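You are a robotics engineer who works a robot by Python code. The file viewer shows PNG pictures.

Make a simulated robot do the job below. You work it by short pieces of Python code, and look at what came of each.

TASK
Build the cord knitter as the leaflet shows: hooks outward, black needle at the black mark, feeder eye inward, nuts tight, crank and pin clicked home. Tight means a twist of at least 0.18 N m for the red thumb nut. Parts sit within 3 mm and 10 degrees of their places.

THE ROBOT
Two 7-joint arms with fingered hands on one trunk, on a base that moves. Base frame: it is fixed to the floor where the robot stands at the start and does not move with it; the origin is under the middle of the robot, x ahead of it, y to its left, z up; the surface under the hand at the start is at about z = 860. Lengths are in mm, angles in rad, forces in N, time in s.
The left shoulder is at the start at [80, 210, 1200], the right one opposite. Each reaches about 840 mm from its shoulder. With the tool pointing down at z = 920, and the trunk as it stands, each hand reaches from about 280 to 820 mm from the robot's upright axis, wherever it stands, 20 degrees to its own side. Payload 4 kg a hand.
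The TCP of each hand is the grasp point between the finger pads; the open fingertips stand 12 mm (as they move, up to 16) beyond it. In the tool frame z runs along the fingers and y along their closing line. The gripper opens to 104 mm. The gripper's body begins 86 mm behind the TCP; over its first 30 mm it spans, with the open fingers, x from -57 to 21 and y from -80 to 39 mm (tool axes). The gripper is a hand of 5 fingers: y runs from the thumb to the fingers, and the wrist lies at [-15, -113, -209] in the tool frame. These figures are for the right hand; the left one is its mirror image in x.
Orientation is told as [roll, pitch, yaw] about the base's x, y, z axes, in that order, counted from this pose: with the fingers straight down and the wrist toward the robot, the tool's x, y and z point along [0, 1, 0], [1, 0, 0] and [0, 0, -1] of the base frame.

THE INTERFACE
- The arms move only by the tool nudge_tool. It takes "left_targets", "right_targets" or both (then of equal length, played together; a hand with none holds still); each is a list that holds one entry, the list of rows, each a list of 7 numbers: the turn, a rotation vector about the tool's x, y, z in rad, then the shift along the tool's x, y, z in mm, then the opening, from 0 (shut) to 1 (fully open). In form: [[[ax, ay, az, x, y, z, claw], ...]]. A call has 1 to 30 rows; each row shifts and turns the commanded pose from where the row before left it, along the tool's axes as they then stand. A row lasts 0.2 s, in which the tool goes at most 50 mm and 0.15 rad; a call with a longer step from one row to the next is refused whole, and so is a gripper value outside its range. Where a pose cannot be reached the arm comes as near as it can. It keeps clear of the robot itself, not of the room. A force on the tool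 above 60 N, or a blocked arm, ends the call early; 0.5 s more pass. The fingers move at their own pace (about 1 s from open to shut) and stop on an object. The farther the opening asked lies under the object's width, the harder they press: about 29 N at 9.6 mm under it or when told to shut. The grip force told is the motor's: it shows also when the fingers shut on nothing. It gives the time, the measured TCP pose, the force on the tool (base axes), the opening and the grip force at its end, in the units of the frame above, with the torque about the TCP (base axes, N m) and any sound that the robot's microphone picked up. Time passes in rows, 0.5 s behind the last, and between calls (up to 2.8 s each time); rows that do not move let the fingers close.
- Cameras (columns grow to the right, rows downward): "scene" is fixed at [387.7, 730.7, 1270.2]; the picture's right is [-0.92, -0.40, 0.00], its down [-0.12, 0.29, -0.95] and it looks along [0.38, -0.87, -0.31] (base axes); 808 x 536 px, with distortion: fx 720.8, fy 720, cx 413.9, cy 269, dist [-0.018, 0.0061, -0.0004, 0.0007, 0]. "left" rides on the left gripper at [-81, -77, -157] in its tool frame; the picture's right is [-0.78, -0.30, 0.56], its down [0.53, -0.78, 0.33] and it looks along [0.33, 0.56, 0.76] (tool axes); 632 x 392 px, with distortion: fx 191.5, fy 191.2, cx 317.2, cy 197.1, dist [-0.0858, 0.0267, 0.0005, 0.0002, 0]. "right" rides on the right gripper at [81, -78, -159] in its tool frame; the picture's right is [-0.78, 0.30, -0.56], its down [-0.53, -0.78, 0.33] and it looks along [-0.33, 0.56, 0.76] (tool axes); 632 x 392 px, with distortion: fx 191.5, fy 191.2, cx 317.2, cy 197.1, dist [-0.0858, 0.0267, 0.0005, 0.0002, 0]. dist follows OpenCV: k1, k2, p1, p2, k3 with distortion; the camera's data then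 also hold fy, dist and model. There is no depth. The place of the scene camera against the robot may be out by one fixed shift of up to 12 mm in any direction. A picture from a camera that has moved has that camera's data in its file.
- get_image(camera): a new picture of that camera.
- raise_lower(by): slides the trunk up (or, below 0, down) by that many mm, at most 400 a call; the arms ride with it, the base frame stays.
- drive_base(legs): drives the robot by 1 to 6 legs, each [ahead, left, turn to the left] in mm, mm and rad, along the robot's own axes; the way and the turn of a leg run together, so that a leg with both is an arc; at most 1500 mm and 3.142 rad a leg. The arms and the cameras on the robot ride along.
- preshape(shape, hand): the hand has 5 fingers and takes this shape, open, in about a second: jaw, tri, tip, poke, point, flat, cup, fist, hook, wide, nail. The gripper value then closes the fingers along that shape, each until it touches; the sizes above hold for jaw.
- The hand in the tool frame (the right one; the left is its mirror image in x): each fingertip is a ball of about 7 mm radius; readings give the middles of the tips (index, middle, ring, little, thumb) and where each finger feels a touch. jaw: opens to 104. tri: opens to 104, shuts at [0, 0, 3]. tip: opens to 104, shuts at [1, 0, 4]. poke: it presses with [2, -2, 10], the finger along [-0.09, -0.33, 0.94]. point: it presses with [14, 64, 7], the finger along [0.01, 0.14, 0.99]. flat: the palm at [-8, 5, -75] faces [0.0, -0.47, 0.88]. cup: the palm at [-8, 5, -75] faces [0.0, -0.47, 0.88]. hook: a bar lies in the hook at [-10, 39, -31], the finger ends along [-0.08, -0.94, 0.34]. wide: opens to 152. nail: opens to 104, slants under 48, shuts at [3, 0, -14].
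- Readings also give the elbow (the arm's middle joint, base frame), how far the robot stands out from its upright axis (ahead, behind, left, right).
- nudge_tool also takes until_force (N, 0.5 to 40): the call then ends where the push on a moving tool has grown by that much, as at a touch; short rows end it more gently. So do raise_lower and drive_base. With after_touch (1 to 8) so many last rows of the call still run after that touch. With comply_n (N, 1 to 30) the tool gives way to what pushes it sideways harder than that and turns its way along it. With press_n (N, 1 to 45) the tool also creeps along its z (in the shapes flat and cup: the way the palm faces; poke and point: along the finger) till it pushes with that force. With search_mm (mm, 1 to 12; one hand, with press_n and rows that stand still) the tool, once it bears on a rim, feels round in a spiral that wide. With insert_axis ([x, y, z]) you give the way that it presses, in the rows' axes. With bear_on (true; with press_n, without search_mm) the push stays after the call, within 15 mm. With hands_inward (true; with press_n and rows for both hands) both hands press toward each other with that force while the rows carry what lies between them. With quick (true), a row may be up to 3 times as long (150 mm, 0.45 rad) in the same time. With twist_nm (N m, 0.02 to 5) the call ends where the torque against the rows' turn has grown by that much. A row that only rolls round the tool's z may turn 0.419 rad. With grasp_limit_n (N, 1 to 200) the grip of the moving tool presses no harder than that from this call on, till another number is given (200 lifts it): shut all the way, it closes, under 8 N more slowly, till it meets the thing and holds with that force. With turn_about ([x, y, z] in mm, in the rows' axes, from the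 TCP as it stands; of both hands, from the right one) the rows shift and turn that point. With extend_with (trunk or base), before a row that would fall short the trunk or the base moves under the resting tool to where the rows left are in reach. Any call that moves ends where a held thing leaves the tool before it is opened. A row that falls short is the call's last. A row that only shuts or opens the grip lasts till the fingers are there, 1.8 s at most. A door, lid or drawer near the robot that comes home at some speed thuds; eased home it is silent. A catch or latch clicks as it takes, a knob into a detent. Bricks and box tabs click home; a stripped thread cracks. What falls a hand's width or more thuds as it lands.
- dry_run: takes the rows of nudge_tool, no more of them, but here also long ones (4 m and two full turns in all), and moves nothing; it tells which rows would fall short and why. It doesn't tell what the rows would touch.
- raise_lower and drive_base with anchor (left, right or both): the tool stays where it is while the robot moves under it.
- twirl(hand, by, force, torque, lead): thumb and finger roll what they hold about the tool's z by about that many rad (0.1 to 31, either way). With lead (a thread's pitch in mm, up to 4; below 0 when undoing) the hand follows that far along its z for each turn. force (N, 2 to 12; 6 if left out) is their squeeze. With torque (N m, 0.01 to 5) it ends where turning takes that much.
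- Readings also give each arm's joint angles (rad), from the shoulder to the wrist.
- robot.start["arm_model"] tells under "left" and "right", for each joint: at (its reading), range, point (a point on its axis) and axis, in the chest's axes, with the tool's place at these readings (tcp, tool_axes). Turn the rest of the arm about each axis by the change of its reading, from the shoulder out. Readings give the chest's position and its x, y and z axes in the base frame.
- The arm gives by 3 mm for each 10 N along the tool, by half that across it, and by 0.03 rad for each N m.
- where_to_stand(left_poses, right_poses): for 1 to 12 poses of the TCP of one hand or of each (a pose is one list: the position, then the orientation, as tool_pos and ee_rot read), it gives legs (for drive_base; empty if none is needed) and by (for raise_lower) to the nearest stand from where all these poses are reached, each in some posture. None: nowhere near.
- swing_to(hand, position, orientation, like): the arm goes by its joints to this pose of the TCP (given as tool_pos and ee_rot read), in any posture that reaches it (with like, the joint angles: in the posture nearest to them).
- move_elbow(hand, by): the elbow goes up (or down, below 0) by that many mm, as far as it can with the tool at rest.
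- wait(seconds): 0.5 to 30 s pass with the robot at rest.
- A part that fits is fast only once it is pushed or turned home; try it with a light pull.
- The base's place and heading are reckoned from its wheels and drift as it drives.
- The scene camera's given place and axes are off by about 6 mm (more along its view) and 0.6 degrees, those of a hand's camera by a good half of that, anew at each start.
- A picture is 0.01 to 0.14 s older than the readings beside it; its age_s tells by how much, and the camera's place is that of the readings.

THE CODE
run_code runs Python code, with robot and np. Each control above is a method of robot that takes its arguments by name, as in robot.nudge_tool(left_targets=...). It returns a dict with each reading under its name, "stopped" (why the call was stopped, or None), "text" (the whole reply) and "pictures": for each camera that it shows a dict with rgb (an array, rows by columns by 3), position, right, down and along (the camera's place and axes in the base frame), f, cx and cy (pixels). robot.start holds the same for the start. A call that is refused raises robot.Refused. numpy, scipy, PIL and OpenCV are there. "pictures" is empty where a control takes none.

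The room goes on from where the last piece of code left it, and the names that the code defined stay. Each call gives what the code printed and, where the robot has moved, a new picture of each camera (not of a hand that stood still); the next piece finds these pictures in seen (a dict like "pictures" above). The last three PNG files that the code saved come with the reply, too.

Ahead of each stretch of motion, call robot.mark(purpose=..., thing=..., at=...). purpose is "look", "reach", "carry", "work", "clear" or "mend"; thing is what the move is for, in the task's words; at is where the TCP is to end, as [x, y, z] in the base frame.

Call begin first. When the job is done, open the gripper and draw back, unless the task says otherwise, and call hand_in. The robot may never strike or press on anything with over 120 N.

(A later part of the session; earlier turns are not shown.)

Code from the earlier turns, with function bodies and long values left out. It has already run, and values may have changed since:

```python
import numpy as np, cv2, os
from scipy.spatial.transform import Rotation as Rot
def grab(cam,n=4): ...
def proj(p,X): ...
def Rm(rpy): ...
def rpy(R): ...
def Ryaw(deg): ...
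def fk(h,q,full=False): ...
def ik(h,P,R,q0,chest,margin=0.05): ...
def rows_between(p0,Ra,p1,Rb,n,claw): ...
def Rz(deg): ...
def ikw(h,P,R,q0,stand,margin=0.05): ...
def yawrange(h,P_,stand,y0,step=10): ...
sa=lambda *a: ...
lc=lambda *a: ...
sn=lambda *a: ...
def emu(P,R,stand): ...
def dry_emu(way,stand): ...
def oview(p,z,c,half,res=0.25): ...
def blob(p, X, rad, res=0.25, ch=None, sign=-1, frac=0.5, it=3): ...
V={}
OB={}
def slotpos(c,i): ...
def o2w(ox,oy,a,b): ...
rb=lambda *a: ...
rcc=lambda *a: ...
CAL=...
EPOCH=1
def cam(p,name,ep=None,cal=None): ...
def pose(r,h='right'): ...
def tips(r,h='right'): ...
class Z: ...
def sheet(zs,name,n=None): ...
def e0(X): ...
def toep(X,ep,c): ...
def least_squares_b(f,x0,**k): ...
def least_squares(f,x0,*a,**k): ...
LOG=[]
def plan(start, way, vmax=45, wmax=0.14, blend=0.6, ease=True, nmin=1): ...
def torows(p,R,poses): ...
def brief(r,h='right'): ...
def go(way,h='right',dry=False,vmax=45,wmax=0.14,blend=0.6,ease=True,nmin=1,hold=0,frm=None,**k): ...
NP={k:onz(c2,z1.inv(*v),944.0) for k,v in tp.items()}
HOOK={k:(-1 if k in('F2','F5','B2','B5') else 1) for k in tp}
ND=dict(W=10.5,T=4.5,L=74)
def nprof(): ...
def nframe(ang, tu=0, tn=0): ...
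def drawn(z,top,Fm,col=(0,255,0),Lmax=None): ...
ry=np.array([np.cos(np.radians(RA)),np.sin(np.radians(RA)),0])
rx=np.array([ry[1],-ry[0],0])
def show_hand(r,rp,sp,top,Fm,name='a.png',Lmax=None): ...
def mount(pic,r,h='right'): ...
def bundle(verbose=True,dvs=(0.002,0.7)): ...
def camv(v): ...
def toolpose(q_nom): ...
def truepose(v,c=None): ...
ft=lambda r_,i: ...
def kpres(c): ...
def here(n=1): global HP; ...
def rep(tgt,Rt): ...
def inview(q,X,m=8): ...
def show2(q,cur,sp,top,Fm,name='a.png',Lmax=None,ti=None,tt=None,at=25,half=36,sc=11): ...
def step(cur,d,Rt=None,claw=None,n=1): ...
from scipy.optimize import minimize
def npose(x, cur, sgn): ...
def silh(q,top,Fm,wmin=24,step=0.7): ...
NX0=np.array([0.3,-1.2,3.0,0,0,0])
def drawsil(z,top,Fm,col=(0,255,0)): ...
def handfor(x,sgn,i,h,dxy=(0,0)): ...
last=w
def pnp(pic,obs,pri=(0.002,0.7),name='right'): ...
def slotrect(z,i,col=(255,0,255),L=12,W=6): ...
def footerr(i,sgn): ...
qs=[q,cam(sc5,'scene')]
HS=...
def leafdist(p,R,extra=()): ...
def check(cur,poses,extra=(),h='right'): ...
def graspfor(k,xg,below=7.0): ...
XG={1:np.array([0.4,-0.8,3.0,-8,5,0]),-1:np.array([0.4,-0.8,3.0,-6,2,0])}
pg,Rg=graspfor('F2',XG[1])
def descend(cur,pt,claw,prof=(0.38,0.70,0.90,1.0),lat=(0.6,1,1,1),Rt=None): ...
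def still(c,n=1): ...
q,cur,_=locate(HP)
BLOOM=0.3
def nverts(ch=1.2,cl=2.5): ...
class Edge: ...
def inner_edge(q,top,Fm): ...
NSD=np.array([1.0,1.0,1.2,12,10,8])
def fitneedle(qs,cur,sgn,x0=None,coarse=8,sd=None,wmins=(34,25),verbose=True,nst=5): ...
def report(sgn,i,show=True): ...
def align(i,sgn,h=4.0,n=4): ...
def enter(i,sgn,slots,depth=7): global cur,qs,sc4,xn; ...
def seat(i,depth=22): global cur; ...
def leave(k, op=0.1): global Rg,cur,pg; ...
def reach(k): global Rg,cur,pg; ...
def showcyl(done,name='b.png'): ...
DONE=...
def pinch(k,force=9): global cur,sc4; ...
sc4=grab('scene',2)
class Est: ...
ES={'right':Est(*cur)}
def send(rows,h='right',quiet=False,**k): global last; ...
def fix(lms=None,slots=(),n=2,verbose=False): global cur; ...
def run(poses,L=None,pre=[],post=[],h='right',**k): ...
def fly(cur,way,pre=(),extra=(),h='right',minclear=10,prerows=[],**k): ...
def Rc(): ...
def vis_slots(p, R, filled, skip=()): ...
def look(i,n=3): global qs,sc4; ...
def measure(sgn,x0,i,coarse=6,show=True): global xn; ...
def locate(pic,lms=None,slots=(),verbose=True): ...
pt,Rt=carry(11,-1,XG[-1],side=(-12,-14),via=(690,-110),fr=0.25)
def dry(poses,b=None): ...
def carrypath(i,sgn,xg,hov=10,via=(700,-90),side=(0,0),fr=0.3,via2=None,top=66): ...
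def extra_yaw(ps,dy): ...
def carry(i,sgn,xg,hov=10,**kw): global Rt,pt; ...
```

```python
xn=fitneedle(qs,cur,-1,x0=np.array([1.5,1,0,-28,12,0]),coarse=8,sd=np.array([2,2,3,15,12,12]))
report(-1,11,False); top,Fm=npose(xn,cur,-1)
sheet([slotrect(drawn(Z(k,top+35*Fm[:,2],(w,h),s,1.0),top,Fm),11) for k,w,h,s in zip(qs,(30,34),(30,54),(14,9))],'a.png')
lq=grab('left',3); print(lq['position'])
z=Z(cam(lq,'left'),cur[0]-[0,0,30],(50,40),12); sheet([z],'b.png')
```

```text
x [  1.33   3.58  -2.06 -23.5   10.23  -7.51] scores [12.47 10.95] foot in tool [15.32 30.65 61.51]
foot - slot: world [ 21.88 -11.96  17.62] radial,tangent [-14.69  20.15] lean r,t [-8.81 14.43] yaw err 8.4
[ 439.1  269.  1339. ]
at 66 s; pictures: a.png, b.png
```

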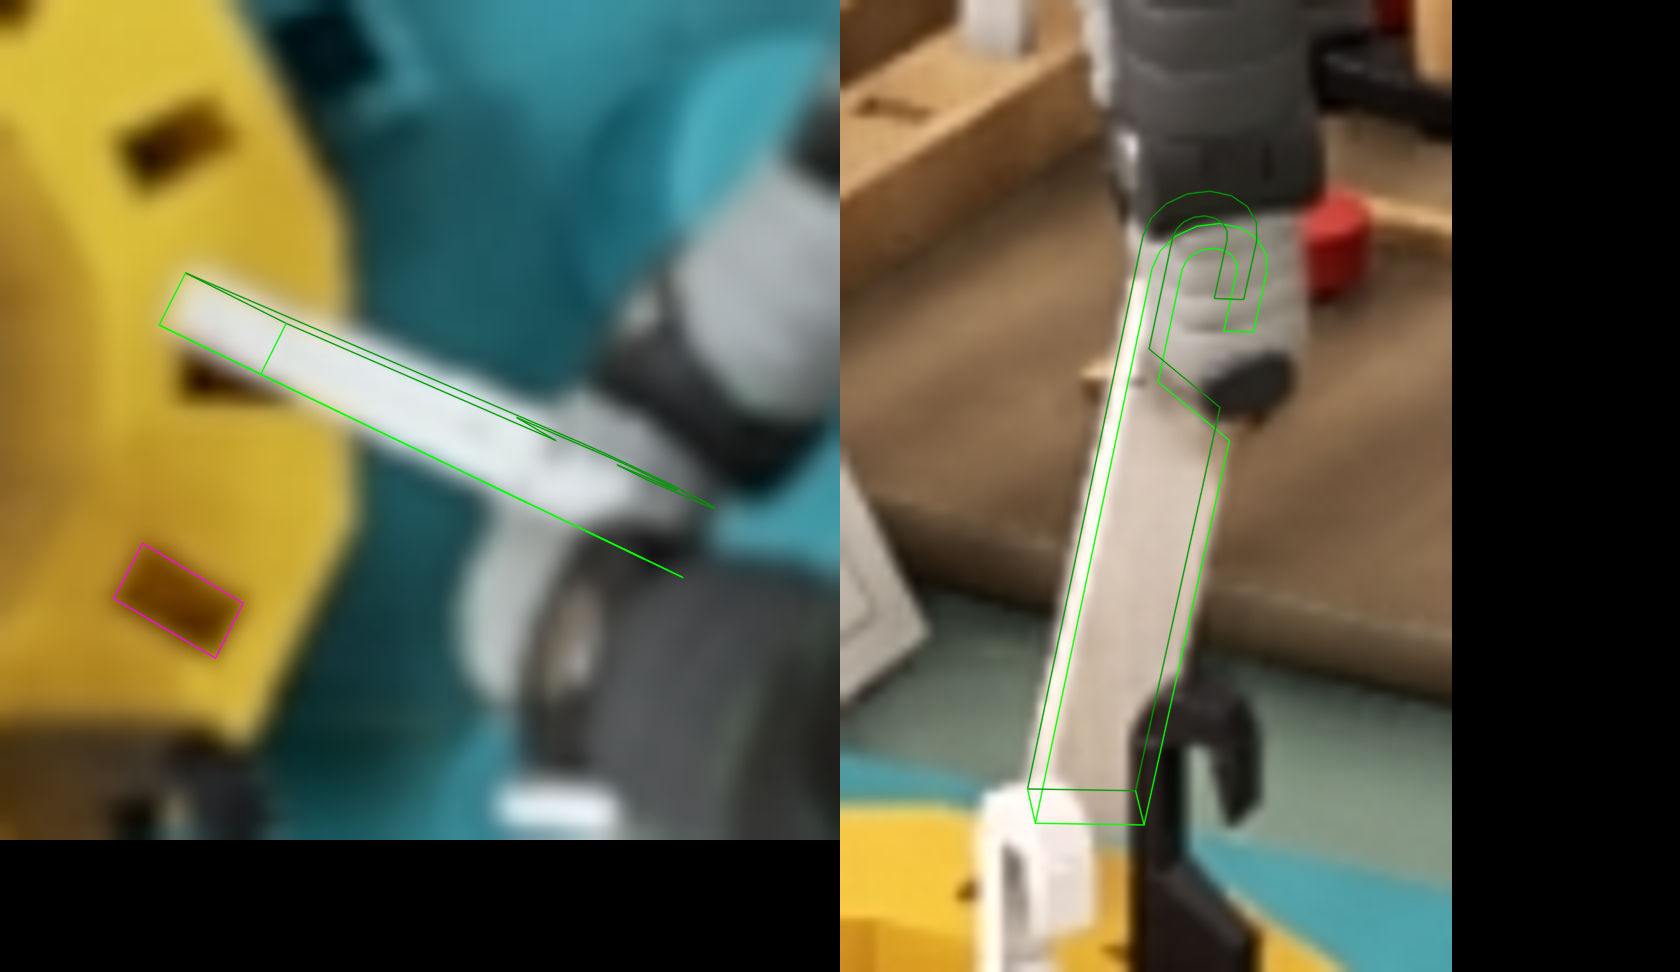

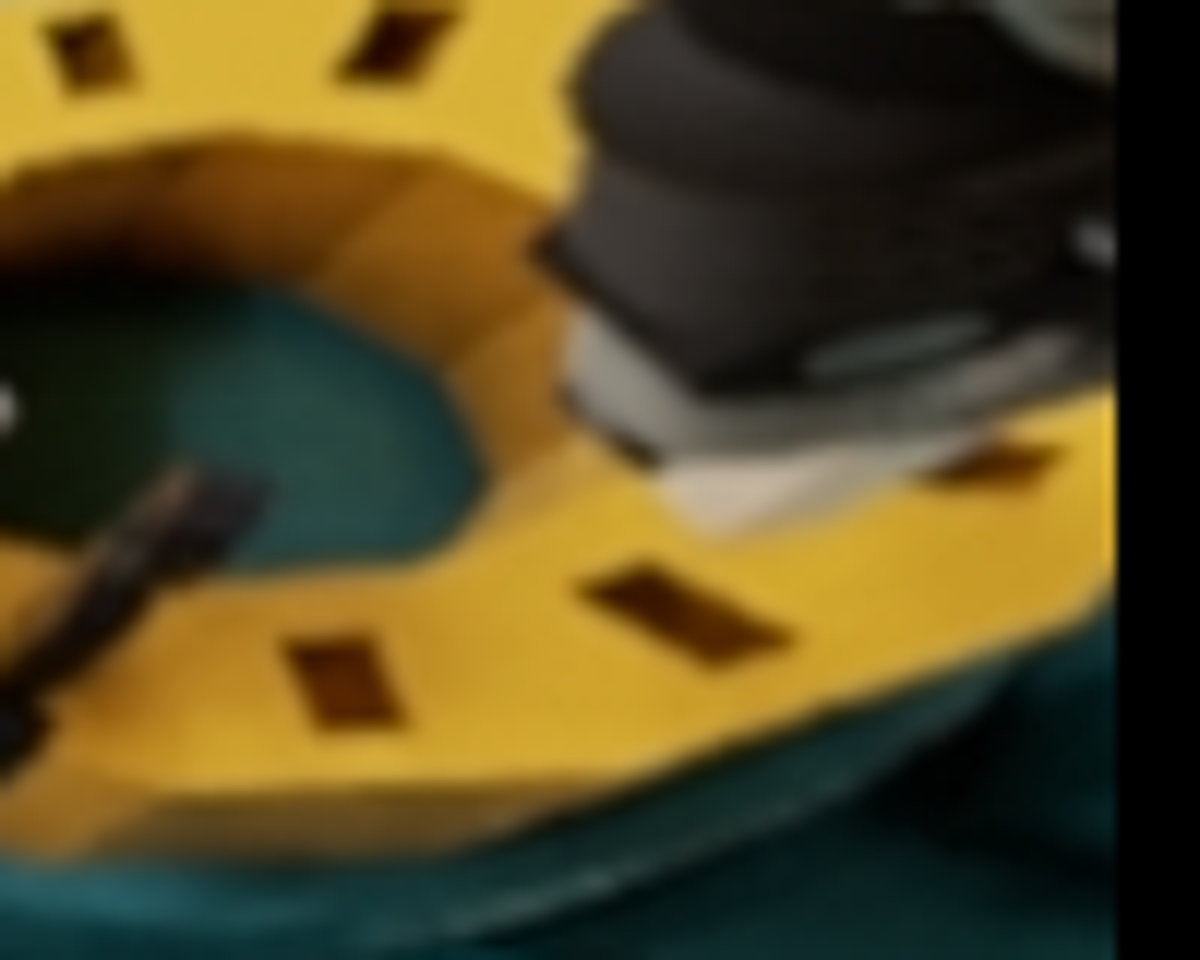

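```python
def addview(name,pic,slots,lms=()):
    V[name]=(pic,'right',EPOCH); q,_,ob=locate(pic,lms=list(lms),slots=slots,verbose=False)
    for n,o in ob.items():
        if np.linalg.norm(proj(q,o[0])[0]-o[1])<0.6: OB[(name,'slot%d'%n if isinstance(n,int) else n)]=(o[1],0.15)
addview('r6',HP,(2,3,4,5,6,7,8,9,11),['pinhole','ringA'])
sd=bundle()
def chain(pts,n=5):
    pts=np.array(pts,float); return np.vstack([np.linspace(a,b,n) for a,b in zip(pts,pts[1:])])
FING=np.vstack([chain([(0.7,7,3.8,6.5),(1,19,-9,7.5),(4,33,-29,9),(10,30,-72,10)]),chain([(0.3,-8,3,7.5),(-2,-18,-19,10),(-3,-30,-55,12),(-5,-35,-100,18)]),HS[4:14]])
def occmask(q,cur,c):
    m=np.zeros(q['rgb'].shape[:2],np.uint8); dc=np.linalg.norm((c-q['position'])[:2]); t=np.linspace(0,2*np.pi,12,endpoint=False)[:,None]
    def put(X):
        uv=proj(q,X)
        if np.abs(uv).max()<3000: cv2.fillConvexPoly(m,cv2.convexHull(np.round(uv).astype(np.int32)),1)
    for j in DONE:
        s=slotpos(CAL['cyl'],j)
        if np.linalg.norm((s-q['position'])[:2])<dc:
            Fs=nframe(CAL['cyl'][3]-30*j); put([s+a*6.3*Fs[:,0]+b*3.2*Fs[:,1]+[0,0,h] for a in(1,-1) for b in(1,-1) for h in(0,50)])
    for s in FING:
        X=cur[0]+cur[1]@s[:3]; d=X-q['position']; L=np.linalg.norm(d); d/=L
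        if d@q['along']<0.35 or L<1.6*s[3]: continue
        a=np.cross(d,[0.1,0.2,1]); a/=np.linalg.norm(a); put(X+(s[3]+0.8)*(np.cos(t)*a+np.sin(t)*np.cross(d,a)))
    return m
def fitneedle(qs,cur,sgn,x0=None,coarse=8,sd=None,verbose=True,nst=5,cs=0.8):
    x0=NX0.copy() if x0 is None else x0.copy(); sd=NSD if sd is None else sd
    top,Fm=npose(x0,cur,sgn); c0=top+45*Fm[:,2]; Es=[Edge(q,c0,half=80) for q in qs]; Ms=[occmask(q,cur,c0) for q in qs]
    def vis(m,P):
        u=np.round(P).astype(int); ok=(u[:,0]>0)&(u[:,1]>0)&(u[:,0]<m.shape[1]-1)&(u[:,1]<m.shape[0]-1); u[~ok]=0
        return ok&(m[u[:,1],u[:,0]]==0)
    def sc(x,det=False):
        top,Fm=npose(x,cur,sgn); o=[]
        for E,m in zip(Es,Ms):
            P,N,w=silh(E.q,top,Fm,22); g=np.where(vis(m,P),np.sqrt(E.g(P+BLOOM*N,N)+4),6.0); v=(g*w).sum()/w.sum()
            P,N=inner_edge(E.q,top,Fm); v+=0.25*np.sqrt(np.linalg.norm(((E.at(P-0.5*N)-E.at(P+0.5*N))*vis(m,P)[:,None]).mean(0))+4)
            o.append(v)
        return o if det else -40*sum(o)+0.5*(((x-x0)/sd)**2).sum()*4
    c=[]; cx,cy=(coarse,coarse) if np.isscalar(coarse) else coarse
    for a in np.arange(-cx,cx+0.1,cs):
        for b in np.arange(-cy,cy+0.1,cs):
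            x=x0.copy(); x[3]+=a; x[4]+=b; c.append((sc(x),x))
    c.sort(key=lambda t:t[0]); st=[]
    for f0,x in c:
        if all(np.abs(x[3:5]-y[3:5]).max()>1.5 for y in st): st.append(x)
        if len(st)>=nst: break
    def opt(x,a=1.0): return minimize(sc,x,method='Nelder-Mead',options=dict(initial_simplex=np.vstack([x,x+a*np.array([[.8,0,0,0,-.65,0],[0,.8,0,.65,0,0],[0,0,-1.2,0,0,0],[0,0,0,.5,0,0],[0,0,0,0,.5,0],[0,0,0,0,0,-5]])]),xatol=0.03,fatol=0.03,maxfev=400))
    best=min([opt(x) for x in st],key=lambda s:s.fun); best=min([best,opt(best.x,-1.5),opt(best.x,1.5)],key=lambda s:s.fun)
    x=best.x; top,Fm=npose(x,cur,sgn); foot=top+ND['L']*Fm[:,2]
    if verbose: print('x',x,'scores',np.round(sc(x,True),2),'foot in tool',cur[1].T@(foot-cur[0]))
    return x
def leftcam(n=2):
    # the resting left camera, set right by the slots that it sees free
    lq=grab('left',n); q=dict(camv('l1')); q['rgb']=lq['rgb']; obs=[]
    for j in range(1,12):
        X=slotpos(CAL['cyl'],j)
        if j not in DONE and inview(q,X,10):
            uv=blob(q,X,8.5,it=4)
            if np.all(np.isfinite(uv)) and np.linalg.norm(uv-proj(q,X)[0])<1.5: obs.append(uv-proj(q,X)[0])
    if len(obs)>=2: d=np.median(obs,0); q['cx']+=d[0]; q['cy']+=d[1]; print('left shift',d,len(obs))
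    return q
def report(sgn,i,show=True):
    top,Fm=npose(xn,cur,sgn); foot=top+ND['L']*Fm[:,2]
    Fs=nframe(CAL['cyl'][3]-30*i); e=foot-slotpos(CAL['cyl'],i); print('foot - slot: world',e,'radial,tangent',Fs[:,:2].T@e,'lean r,t',Fs[:,:2].T@Fm[:,2]*57.3,'yaw err %.1f'%np.degrees(np.arcsin(Fm[:,0]@Fs[:,1])))
    if show: sheet([slotrect(drawsil(Z(k,top+52*Fm[:,2],(w,h),s,1.0),top,Fm),i) for k,w,h,s in zip(qs,(22,34,30),(22,38,30),(11,7,8))],'a.png')
cur=truepose('r6'); qs=[camv('r6'),cam(sc4,'scene'),leftcam()]
xn=fitneedle(qs,cur,-1,x0=xn,coarse=2,sd=np.array([2,2,3,15,12,12])); report(-1,11)
pt,Rt=handfor(xn,-1,11,6); print(pt,np.degrees(rpy(Rt)))
ps=plan((cur[0],cur[1],0),[(pt,Rt,0)],wmax=0.08); print(dry(ps+[(pt-[0,0,32],Rt,0),(pt+[0,0,10],Rt,0)]))
```

```text
scene [0.43 0.64 0.08] [ 2.46 -0.95  2.9 ] sd [0.06 0.11 0.09] [1.69 1.07 1.95]
left [-0.08  0.09  0.16] [ -1.06   1.88 -10.25] sd [0.13 0.14 0.12] [1.11 1.13 1.08]
right [-0.14  0.1  -0.3 ] [3.86 1.64 2.91] sd [0.08 0.09 0.08] [0.47 0.46 0.58]
cyl [650.82 194.7  952.53 175.27  45.03] [0.5  0.49 0.6  0.09 0.09] ep {0: (array([-1.13,  5.66]), np.float64(-1.13))} cost 51.191088907036914 390
sc0 rms 0.25 {'pintop': array([-0.07, -0.89])} 
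l0 rms 0.31 {'pintop': array([-1.61, -0.03]), 'handle': array([-1.09,  0.42])} (array([ 0.06, -0.01, -0.01]), array([0.03, 0.11, 0.35]))
r0 rms 0.26 {'pintop': array([ 0.73, -0.44]), 'handle': array([0.74, 0.12])} (array([-0.02, -0.02, -0.01]), array([ 0.05,  0.01, -0.01]))
r1 rms 0.19 {'stud2': array([-0.11, -0.72]), 'lfBR': array([-0.64, -0.15])} (array([-0.06,  0.06, -0.06]), array([-0.06, -0.5 , -0.33]))
l1 rms 0.10 {} (array([-0.09,  0.03,  0.04]), array([-0.24, -0.39, -0.22]))
r2 rms 0.19 {} (array([ 0.05, -0.11,  0.03]), array([ 0.02, -0.3 , -0.18]))
r3 rms 0.09 {} (array([0.01, 0.06, 0.05]), array([-0.18,  0.45,  0.25]))
r5 rms 0.18 {'stud3': array([0.62, 0.07])} (array([0.04, 0.01, 0.03]), array([-0.19,  0.21,  0.04]))
r6 rms 0.11 {} (array([-0.01, -0.09, -0.03]), array([ 0.68,  0.53, -0.39]))
left shift [ 0.5  -0.28] 7
x [  1.46   4.04  -2.94 -23.04   9.87 -10.4 ] scores [11.85 11.35  7.22] foot in tool [15.68 30.26 60.94]
foot - slot: world [ 21.79 -11.94  18.08] radial,tangent [-14.61  20.1 ] lean r,t [-8.99 13.66] yaw err 11.2
[ 607.09  179.62 1028.16] [-12.55  21.84 -77.73]
every row is in reach
at 66 s; pictures: scene, a.png
```

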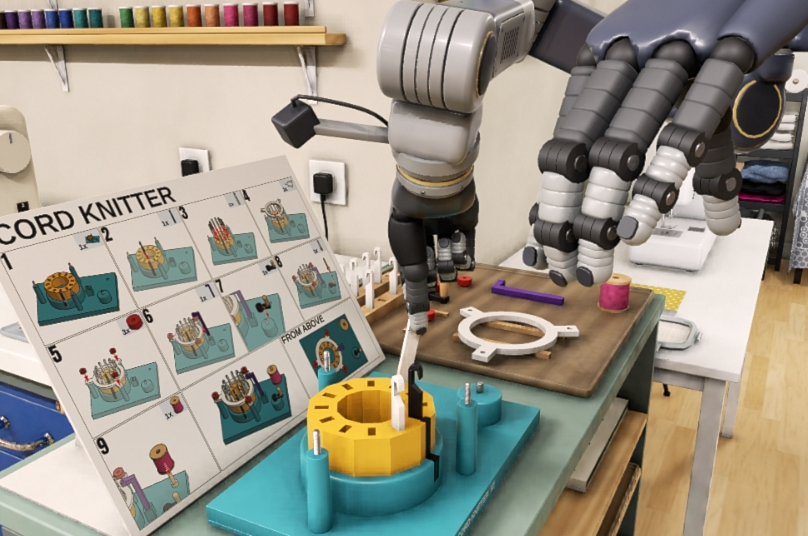

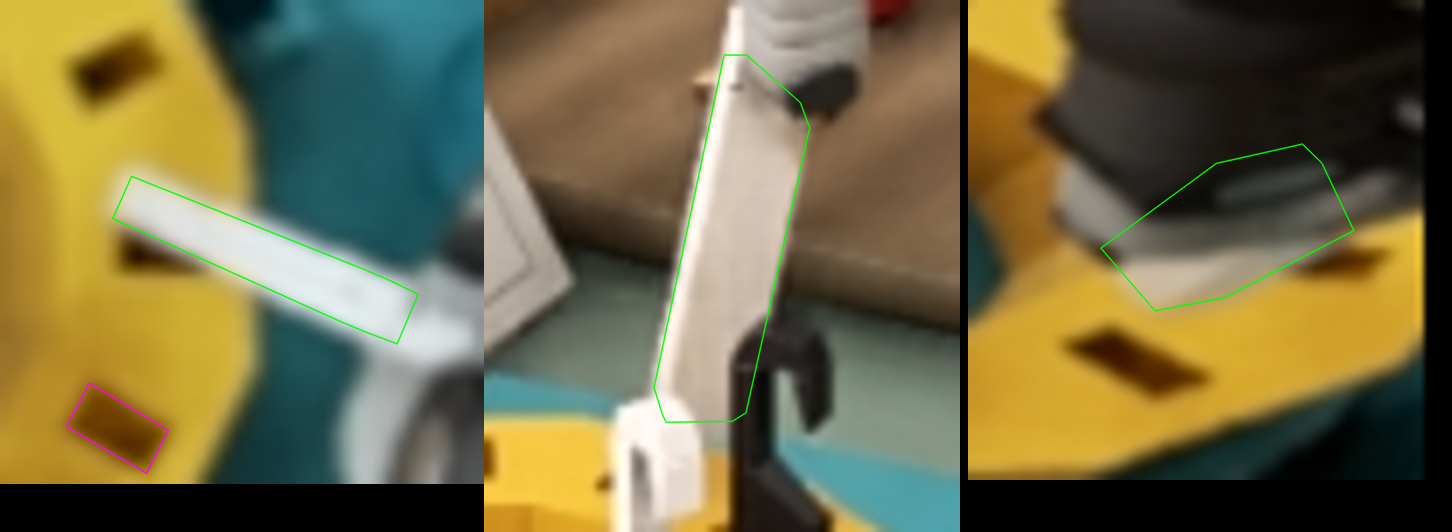

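```python
def setrack():
    F5=CAL['L']['F5top']+[0.15,-0.2,0]
    for i in range(6): NP['F%d'%i]=F5+ry*35.9*(5-i); NP['B%d'%i]=NP['F%d'%i]+rx*49.8
    print('F5',F5)
setrack()
def align(i,sgn,h=4.0,n=4):
    global pt,Rt
    pt,Rt=handfor(xn,sgn,i,h); p,R=ES['right'].base(100); rv=Rot.from_matrix(R.T@Rt).as_rotvec()
    top,Fm=npose(xn,(np.zeros(3),np.eye(3)),sgn); f=top+ND['L']*Fm[:,2]; f0=p+R@f; f1=pt+Rt@f
    prof={2:(0.65,1),3:(0.45,0.85,1),4:(0.33,0.67,0.9,1),5:(0.25,0.53,0.77,0.93,1),6:(0.17,0.4,0.62,0.82,0.95,1)}[n]; poses=[]
    for a in prof:
        Ra_=R@Rot.from_rotvec(rv*a).as_matrix(); poses.append((f0+a*(f1-f0)-Ra_@f,Ra_,0.0))
    r=run(poses); print(r.get('right_touch'))
def look(i,n=3):
    global sc4,qs
    p,R=ES['right'].base(0); sl=vis_slots(p,R,DONE,(i,)); q=fix(lms=['pinhole'],slots=sl,n=n,verbose=True); sc4=grab('scene',n); qs=[q,cam(sc4,'scene'),leftcam()]
def measure(sgn,x0,i,coarse=6,show=True,sd=None,cs=0.8):
    global xn
    look(i); xn=fitneedle(qs,cur,sgn,x0=x0,coarse=coarse,sd=np.array([1.5,2,2.5,15,12,10]) if sd is None else sd,cs=cs); report(sgn,i,show)
    print('hand err',cur[0]-pt,np.degrees(Rot.from_matrix(cur[1]@Rt.T).as_rotvec()),'est e',ES['right'].e); return xn
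ES['right'].c+=[-0.8,-0.4,0.2]
align(11,-1,6,6)
measure(-1,xn,11,coarse=4)
```

```text
F5 [ 818.67 -338.3   945.39]
t 68.2 stop None pos [ 607.4  180.  1025.9] rpy [-12.72  21.89 -77.86] F [1.4, 0.3, 0.1] M [0.04, -0.01, 0.02] w 0.1 g 9.1 elbow [634.5, -90.6, 1286.7] q [0.41, 1.855, -1.81, 1.045, 2.037, -1.824, 2.78] tips [2.0, 4.3, 2.8] [0.8, -3.3, 1.9] {'right_touch': [[2.3, 5.9, -3.4], None, None, None, [2.1, 1.0, -2.5]], "right joints allow a turn about the tool's z of": [0.524, -0.349]}
[[2.3, 5.9, -3.4], None, None, None, [2.1, 1.0, -2.5]]
pnp [0.01 0.11 0.05] [ 0.07 -0.38  0.01] res {'pinhole': 0.2, 2: 0.12, 3: 0.1, 4: 0.24, 5: 0.36, 6: 0.04, 7: 0.11, 8: 0.23, 9: 0.07, 10: 0.07}
left shift [ 0.3  -0.15] 6
x [  1.84   4.15  -3.63 -23.05   9.56  -6.64] scores [11.6  10.62  8.03] foot in tool [14.82 30.89 60.29]
foot - slot: world [ 0.26 -0.92  5.15] radial,tangent [0.16 0.94] lean r,t [1.31 0.35] yaw err -3.7
hand err [ 0.96  0.36 -1.38] [-0.22  0.17 -0.07] est e [ 0.5   0.21 -0.89]
at 68 s; pictures: scene, right, a.png
```

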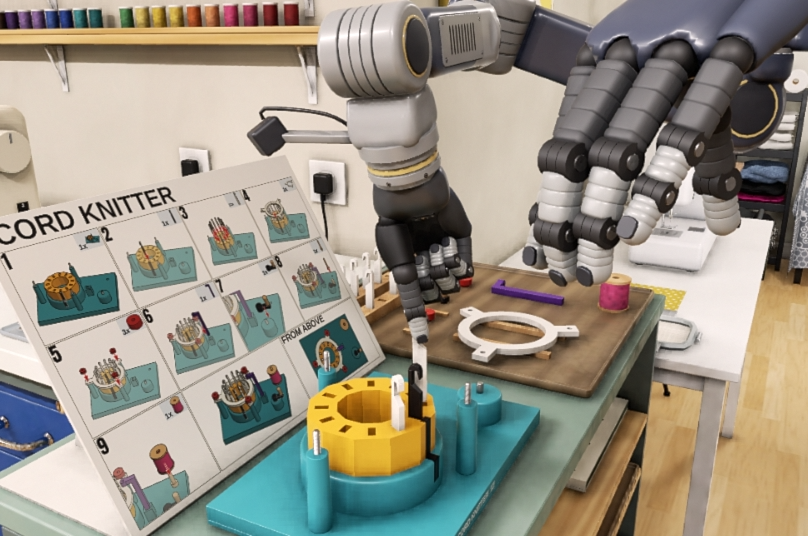

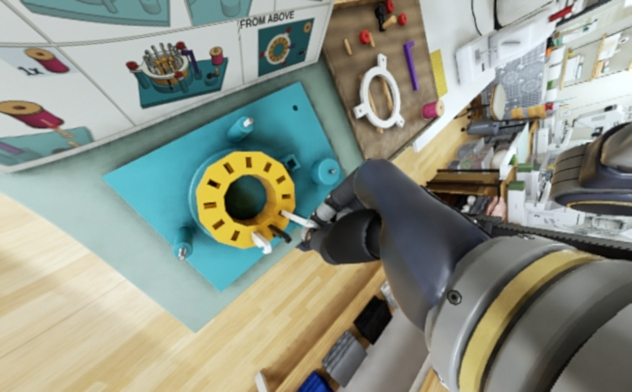

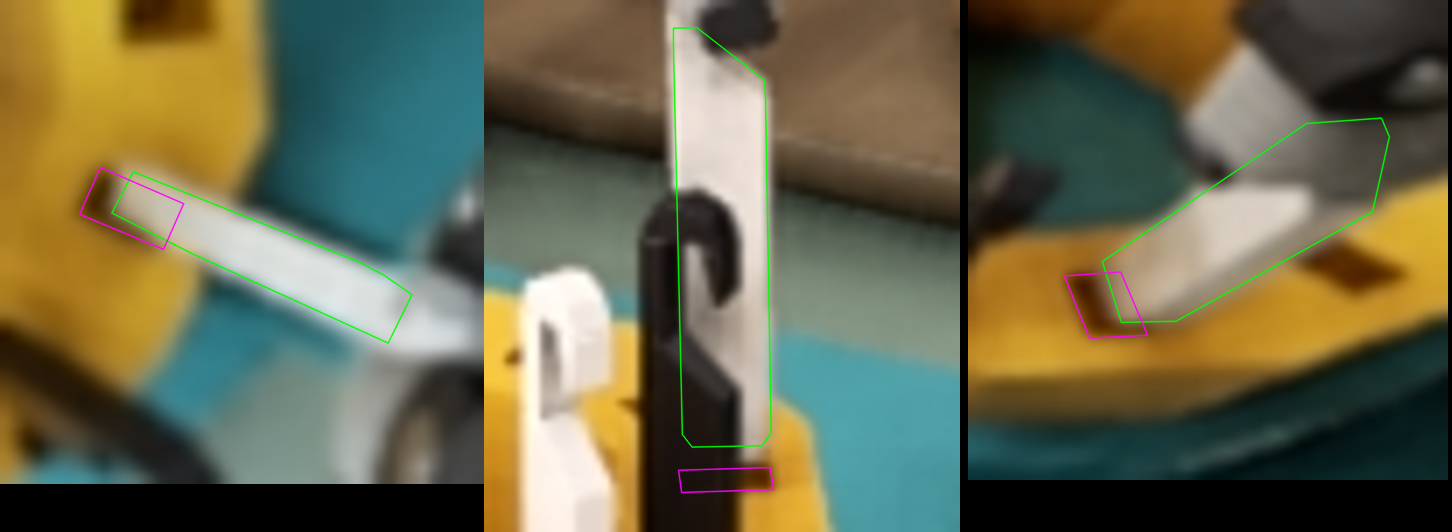

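```python
def enter(i,sgn,depth=8,bias=(0,0),yawk=0.6):
    e=footerr(i,sgn); Fs=nframe(CAL['cyl'][3]-30*i); e=e+Fs[:,:2]@np.array(bias,float); p,R=cur[0],Rc(); h=e[2]; prev=cur
    top,Fm=npose(xn,cur,sgn); ye=np.degrees(np.arcsin(Fm[:,0]@Fs[:,1])); ye=0 if abs(ye)<1.5 else ye*yawk; foot=top+ND['L']*Fm[:,2]
    zs=[0.2*(h-2),0.6*(h-2),h-2,h+0.3,h+3.5,h+depth]; ls=[0.55,0.9,1,1,1,1]
    if np.hypot(e[0],e[1])<1.5: zs=zs[1:]; ls=ls[1:]
    r=run([(foot+Rz(-ye*l)@(p-foot)+[-e[0]*l,-e[1]*l,-z],Rz(-ye*l)@R,0.0) for z,l in zip(zs,ls)],L=max(h,2)+np.hypot(e[0],e[1])/2,until_force=2.5); print(r.get('right_touch'))
    look(i,2); print('moved',cur[0]-prev[0],'foot if rigid',footerr(i,sgn))
    eye=cur[0]+cur[1]@xn[:3]; s=slotpos(CAL['cyl'],i); d=s-eye
    Fm=nframe(CAL['cyl'][3]-30*i,*np.degrees(np.arctan(Fs[:,:2].T@d/-d[2]))); top=eye-6.5*Fm[:,2]
    sheet([slotrect(drawn(Z(k,top+48*Fm[:,2],(w,hh),sc,1.0),top,Fm,Lmax=np.linalg.norm(d)+6.5),i) for k,w,hh,sc in zip(qs,(22,34,30),(22,38,30),(11,7,8))],'a.png')
    return r
r=enter(11,-1,bias=(0,0.3))
```

```text
t 69.6 stop None pos [ 608.4  179.6 1012.7] rpy [-12.55  21.72 -75.63] F [0.2, 0.6, -1.2] M [0.01, 0.01, 0.0] w 0.1 g 9.1 elbow [634.8, -85.0, 1276.4] q [0.408, 1.831, -1.815, 1.059, 2.009, -1.803, 2.752] tips [2.0, 4.3, 2.8] [0.8, -3.3, 1.9] {'right_touch': [[1.9, 5.7, -2.9], None, None, None, [2.4, 0.7, -3.5]], "right joints allow a turn about the tool's z of": [0.698, -0.349]}
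[[1.9, 5.7, -2.9], None, None, None, [2.4, 0.7, -3.5]]
pnp [ 0.06  0.1  -0.02] [-0.2  -0.09  0.09] res {'pinhole': 0.12, 2: 0.14, 3: 0.17, 4: 0.17, 5: 0.28, 6: 0.1, 7: 0.09, 8: 0.08, 9: 0.08, 10: 0.02}
left shift [ 0.36 -0.12] 5
moved [ -1.1   -0.09 -13.74] foot if rigid [-0.59 -0.96 -8.58]
at 70 s; pictures: scene, right, a.png
```

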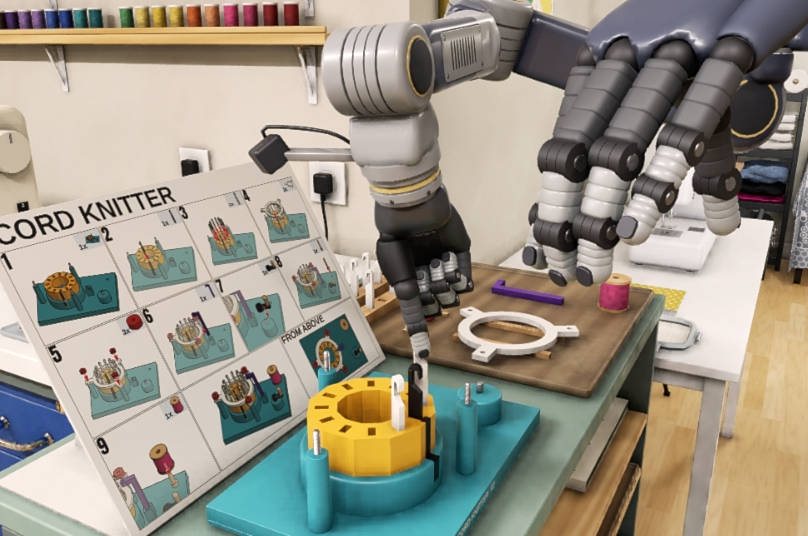

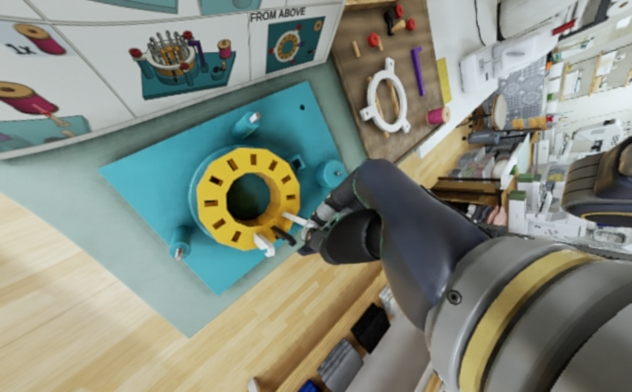

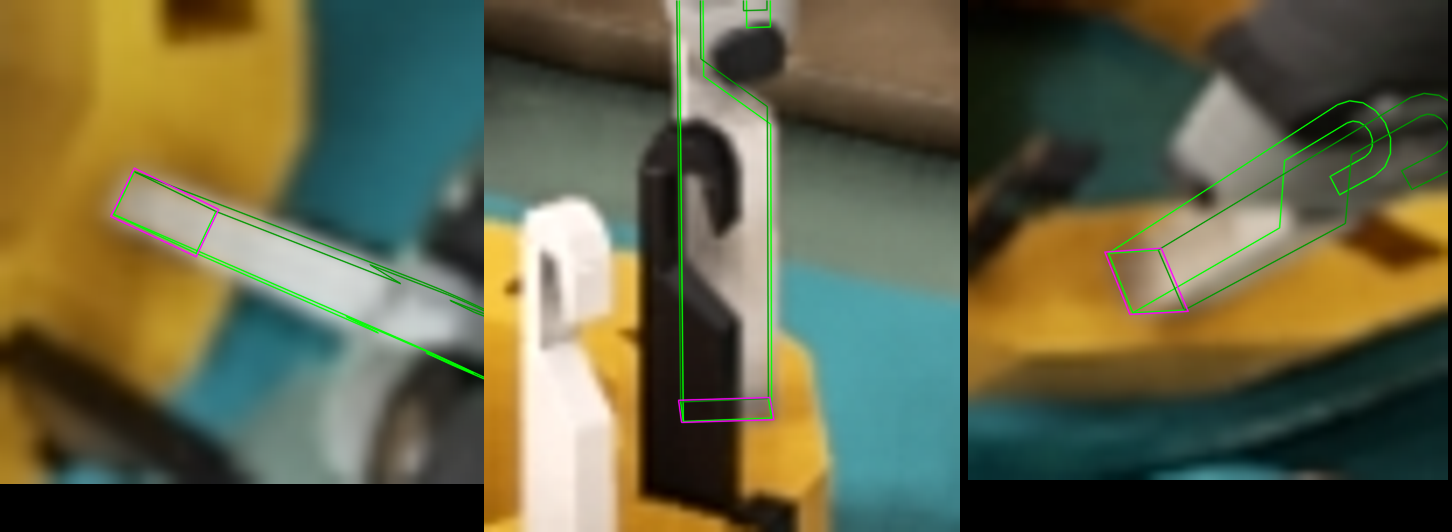

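```python
def seat(i,depth=22):
    global cur
    eye=cur[0]+cur[1]@xn[:3]; e=slotpos(CAL['cyl'],i)-eye; dz=-e[2]-(70.5-depth); p,R=cur[0],Rc()
    poses=[(p+[b*e[0],b*e[1],-a*dz],R,0.0) for a,b in zip((0.3,0.62,0.87,1),(0.5,1,1,1))]
    r=run(poses,until_force=3); print(r.get('right_touch'))
    here(1); cur=toolpose(HP); ES['right'].upd(cur[0],0.6); print('eye over slot',cur[0]+cur[1]@xn[:3]-slotpos(CAL['cyl'],i)); return r
def release(i,op=0.115,thing='white needle'):
    global cur
    p,R=cur[0],Rc(); Fs=nframe(CAL['cyl'][3]-30*i); g=p+R@[0.4,-0.3,3.4]; sh=Fs[:,1]*((slotpos(CAL['cyl'],i)-g)@Fs[:,1]); print('shift',sh)
    robot.mark(purpose='clear',thing=thing,at=(p+sh+[0,0,24]).tolist())
    r=run([(p+0.5*sh,R,op),(p+sh,R,op),(p+sh+[0,0,7],R,op),(p+sh+[0,0,24],R,op)],L=4,quiet=True)
    here(1); cur=toolpose(HP); DONE.append(i)
def reach(k,via=(715,-120),via2=None,fr=0.75,zc=1040):
    global cur,pg,Rg
    p,R=ES['right'].base(100); pg,Rg=graspfor(k,XG[-HOOK[k]],BELOW)
    robot.mark(purpose='reach',thing='white needle',at=pg.tolist())
    rv=Rot.from_matrix(R.T@Rg).as_rotvec(); Rf=lambda f:R@Rot.from_rotvec(f*rv).as_matrix()
    way=[(np.array([p[0],p[1],max(p[2]+3,zc)]),R,0.12)]
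    if via2: way+=[(np.array([via2[0],via2[1],zc+5]),Rf(via2[2]),0.14)]
    way+=[(np.array([via[0],via[1],1035]),Rf(fr),0.16),(pg+[0,-4,48],Rg,0.16),(pg+[0,0,23],Rg,0.16)]
    r=fly(cur,way,blend=0.5,wmax=0.148)
    fix(); print('hover err',cur[0]-pg,np.degrees(Rot.from_matrix(cur[1]@Rg.T).as_rotvec()),'est e',ES['right'].e)
r=seat(11)
if not r['stopped']:
    release(11); showcyl(DONE)
```

```text
t 70.8 stop None pos [607.9 179.2 999.9] rpy [-12.55  21.72 -75.63] F [-0.1, 0.9, 0.0] M [0.05, 0.02, -0.02] w 0.1 g 8.6 elbow [638.9, -85.3, 1274.2] q [0.41, 1.805, -1.822, 1.066, 1.991, -1.782, 2.756] tips [2.4, 2.9, 2.9] [0.9, -1.7, 2.2] {"right joints allow a turn about the tool's z of": [0.698, -0.524]}
None
eye over slot [ 0.12 -0.12 48.86]
shift [ 2.92 -6.18  0.  ]
at 74 s; pictures: scene, right, b.png
```

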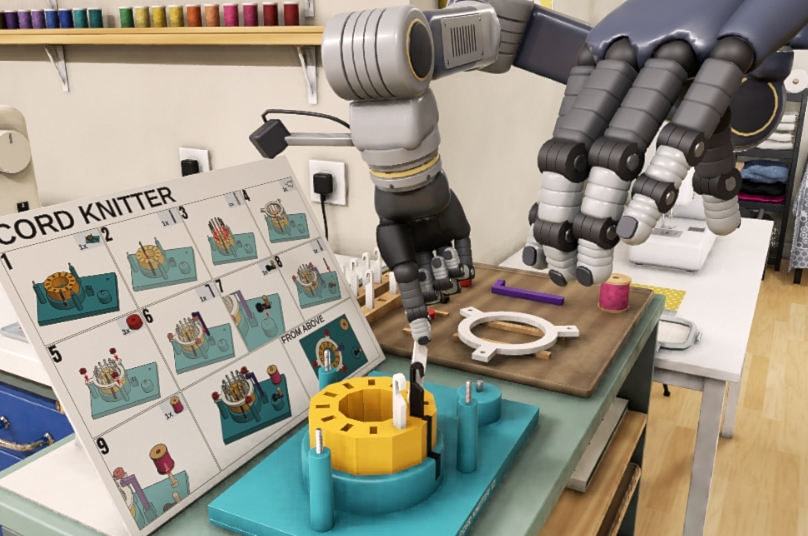

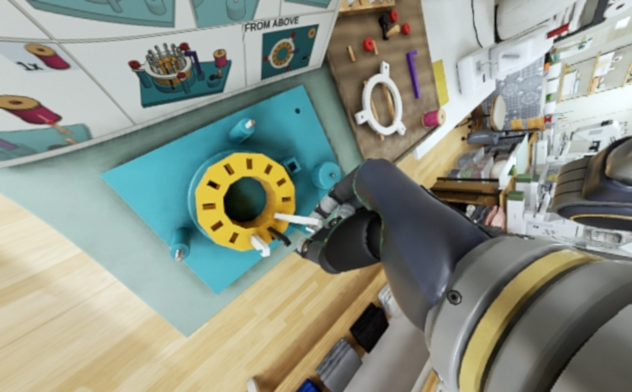

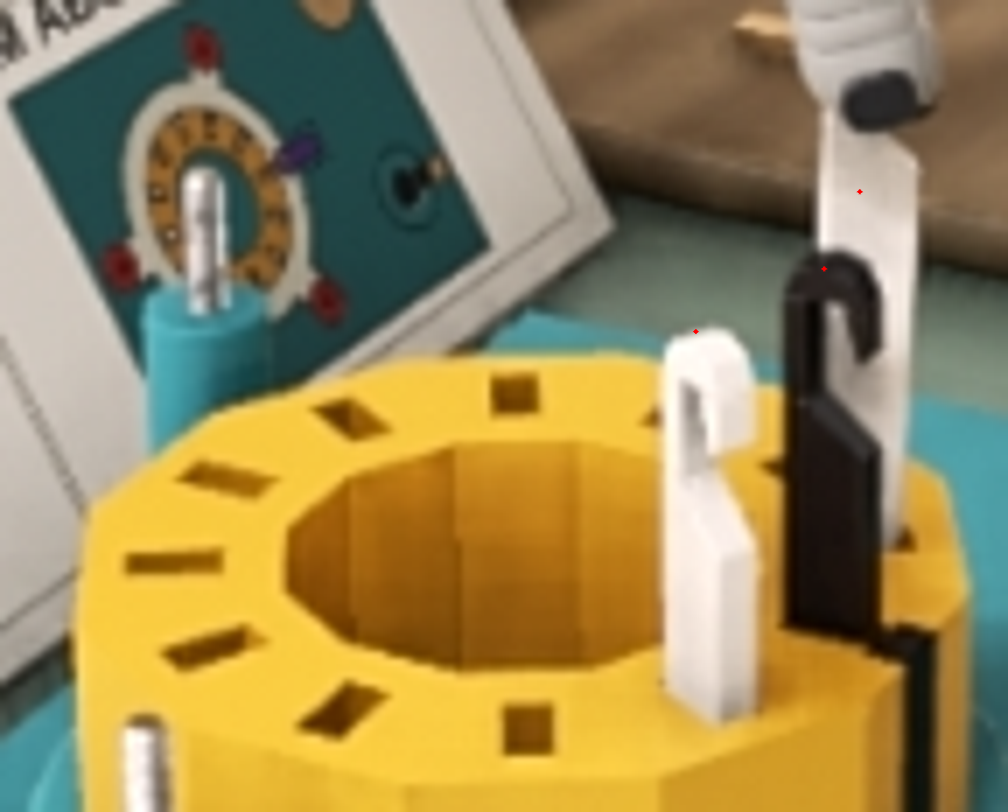

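```python
DONE.remove(11)
print(last['text'][last['text'].find('right_tool'):]); print(LOG[-2][2]['text'][LOG[-2][2]['text'].find('right_tool'):][:600])
here(4); sc4=grab('scene',4); lq=grab('left',3); ql=dict(camv('l1')); ql['rgb']=lq['rgb']
T=tips(last); q=cam(HP,'right')
zs=[Z(q,cur[0]-[0,0,10],(35,30),12,1.2),Z(cam(sc4,'scene'),cur[0]-[0,0,20],(35,52),10)]
for z in zs: z.dot(T[0],(255,0,0)).dot(T[4],(0,0,255))
sheet(zs,'a.png')
sheet([Z(ql,cur[0]-[0,0,30],(50,40),12,1.2)],'b.png')
```

```text
right_tool_pos: [610.5, 172.1, 1024.7]
right_ee_rot: [-0.218, 0.38, -1.319]
right_contact_force: [-0.3, -0.3, 0.1]
right_moment: [0.01, 0.0, 0.02]
right_gripper_width: 15.6
right_grasp_force: 0.0
right_shape: tip
right_fingertips: [[0.5, 18.0, 4.6], [-8.9, -3.3, -47.9], [-25.3, -6.7, -56.4], [-37.3, -7.9, -63.6], [0.6, -13.6, 2.9]]
right_touch: [[1.1, 19.3, 1.2], -, -, -, -]
right_joint angles: [0.431, 1.852, -1.808, 1.075, 2.019, -1.815, 2.749]
right_elbow: [640.7, -92.5, 1289.0]
right joints allow a turn about the tool's z of: [0.698, -0.175]
trunk travel left (down, up): [-575.0, 265.0]
robot x, y, heading: [157.5, -155.6, 0.933]
stands out: [657.0, 270.0, 372.0, 422.0]
chest position: [161.8, -152.2, 1201.0]
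chest axes: [[0.5976, 0.8018, -0.0023], [-0.8018, 0.5976, 0.0006], [0.0018, 0.0015, 1.0]]
right_tool_pos: [607.9, 179.2, 999.9]
right_ee_rot: [-0.219, 0.379, -1.32]
right_contact_force: [-0.1, 0.9, 0.0]
right_moment: [0.05, 0.02, -0.02]
right_gripper_width: 0.1
right_grasp_force: 8.6
right_shape: tip
right_fingertips: [[2.4, 2.9, 2.9], [-8.5, -3.0, -57.8], [-25.0, -4.4, -65.4], [-36.5, -5.4, -69.8], [0.9, -1.7, 2.2]]
right_joint angles: [0.41, 1.805, -1.822, 1.066, 1.991, -1.782, 2.756]
right_elbow: [638.9, -85.3, 1274.2]
right joints allow a turn about the tool's z of: [0.698, -0.524]
trunk travel left (down, up): [-575.0, 265.0]
robot x, y, heading: [157.5, -155.4, 0.933]
stands
at 77 s; pictures: a.png, b.png
```

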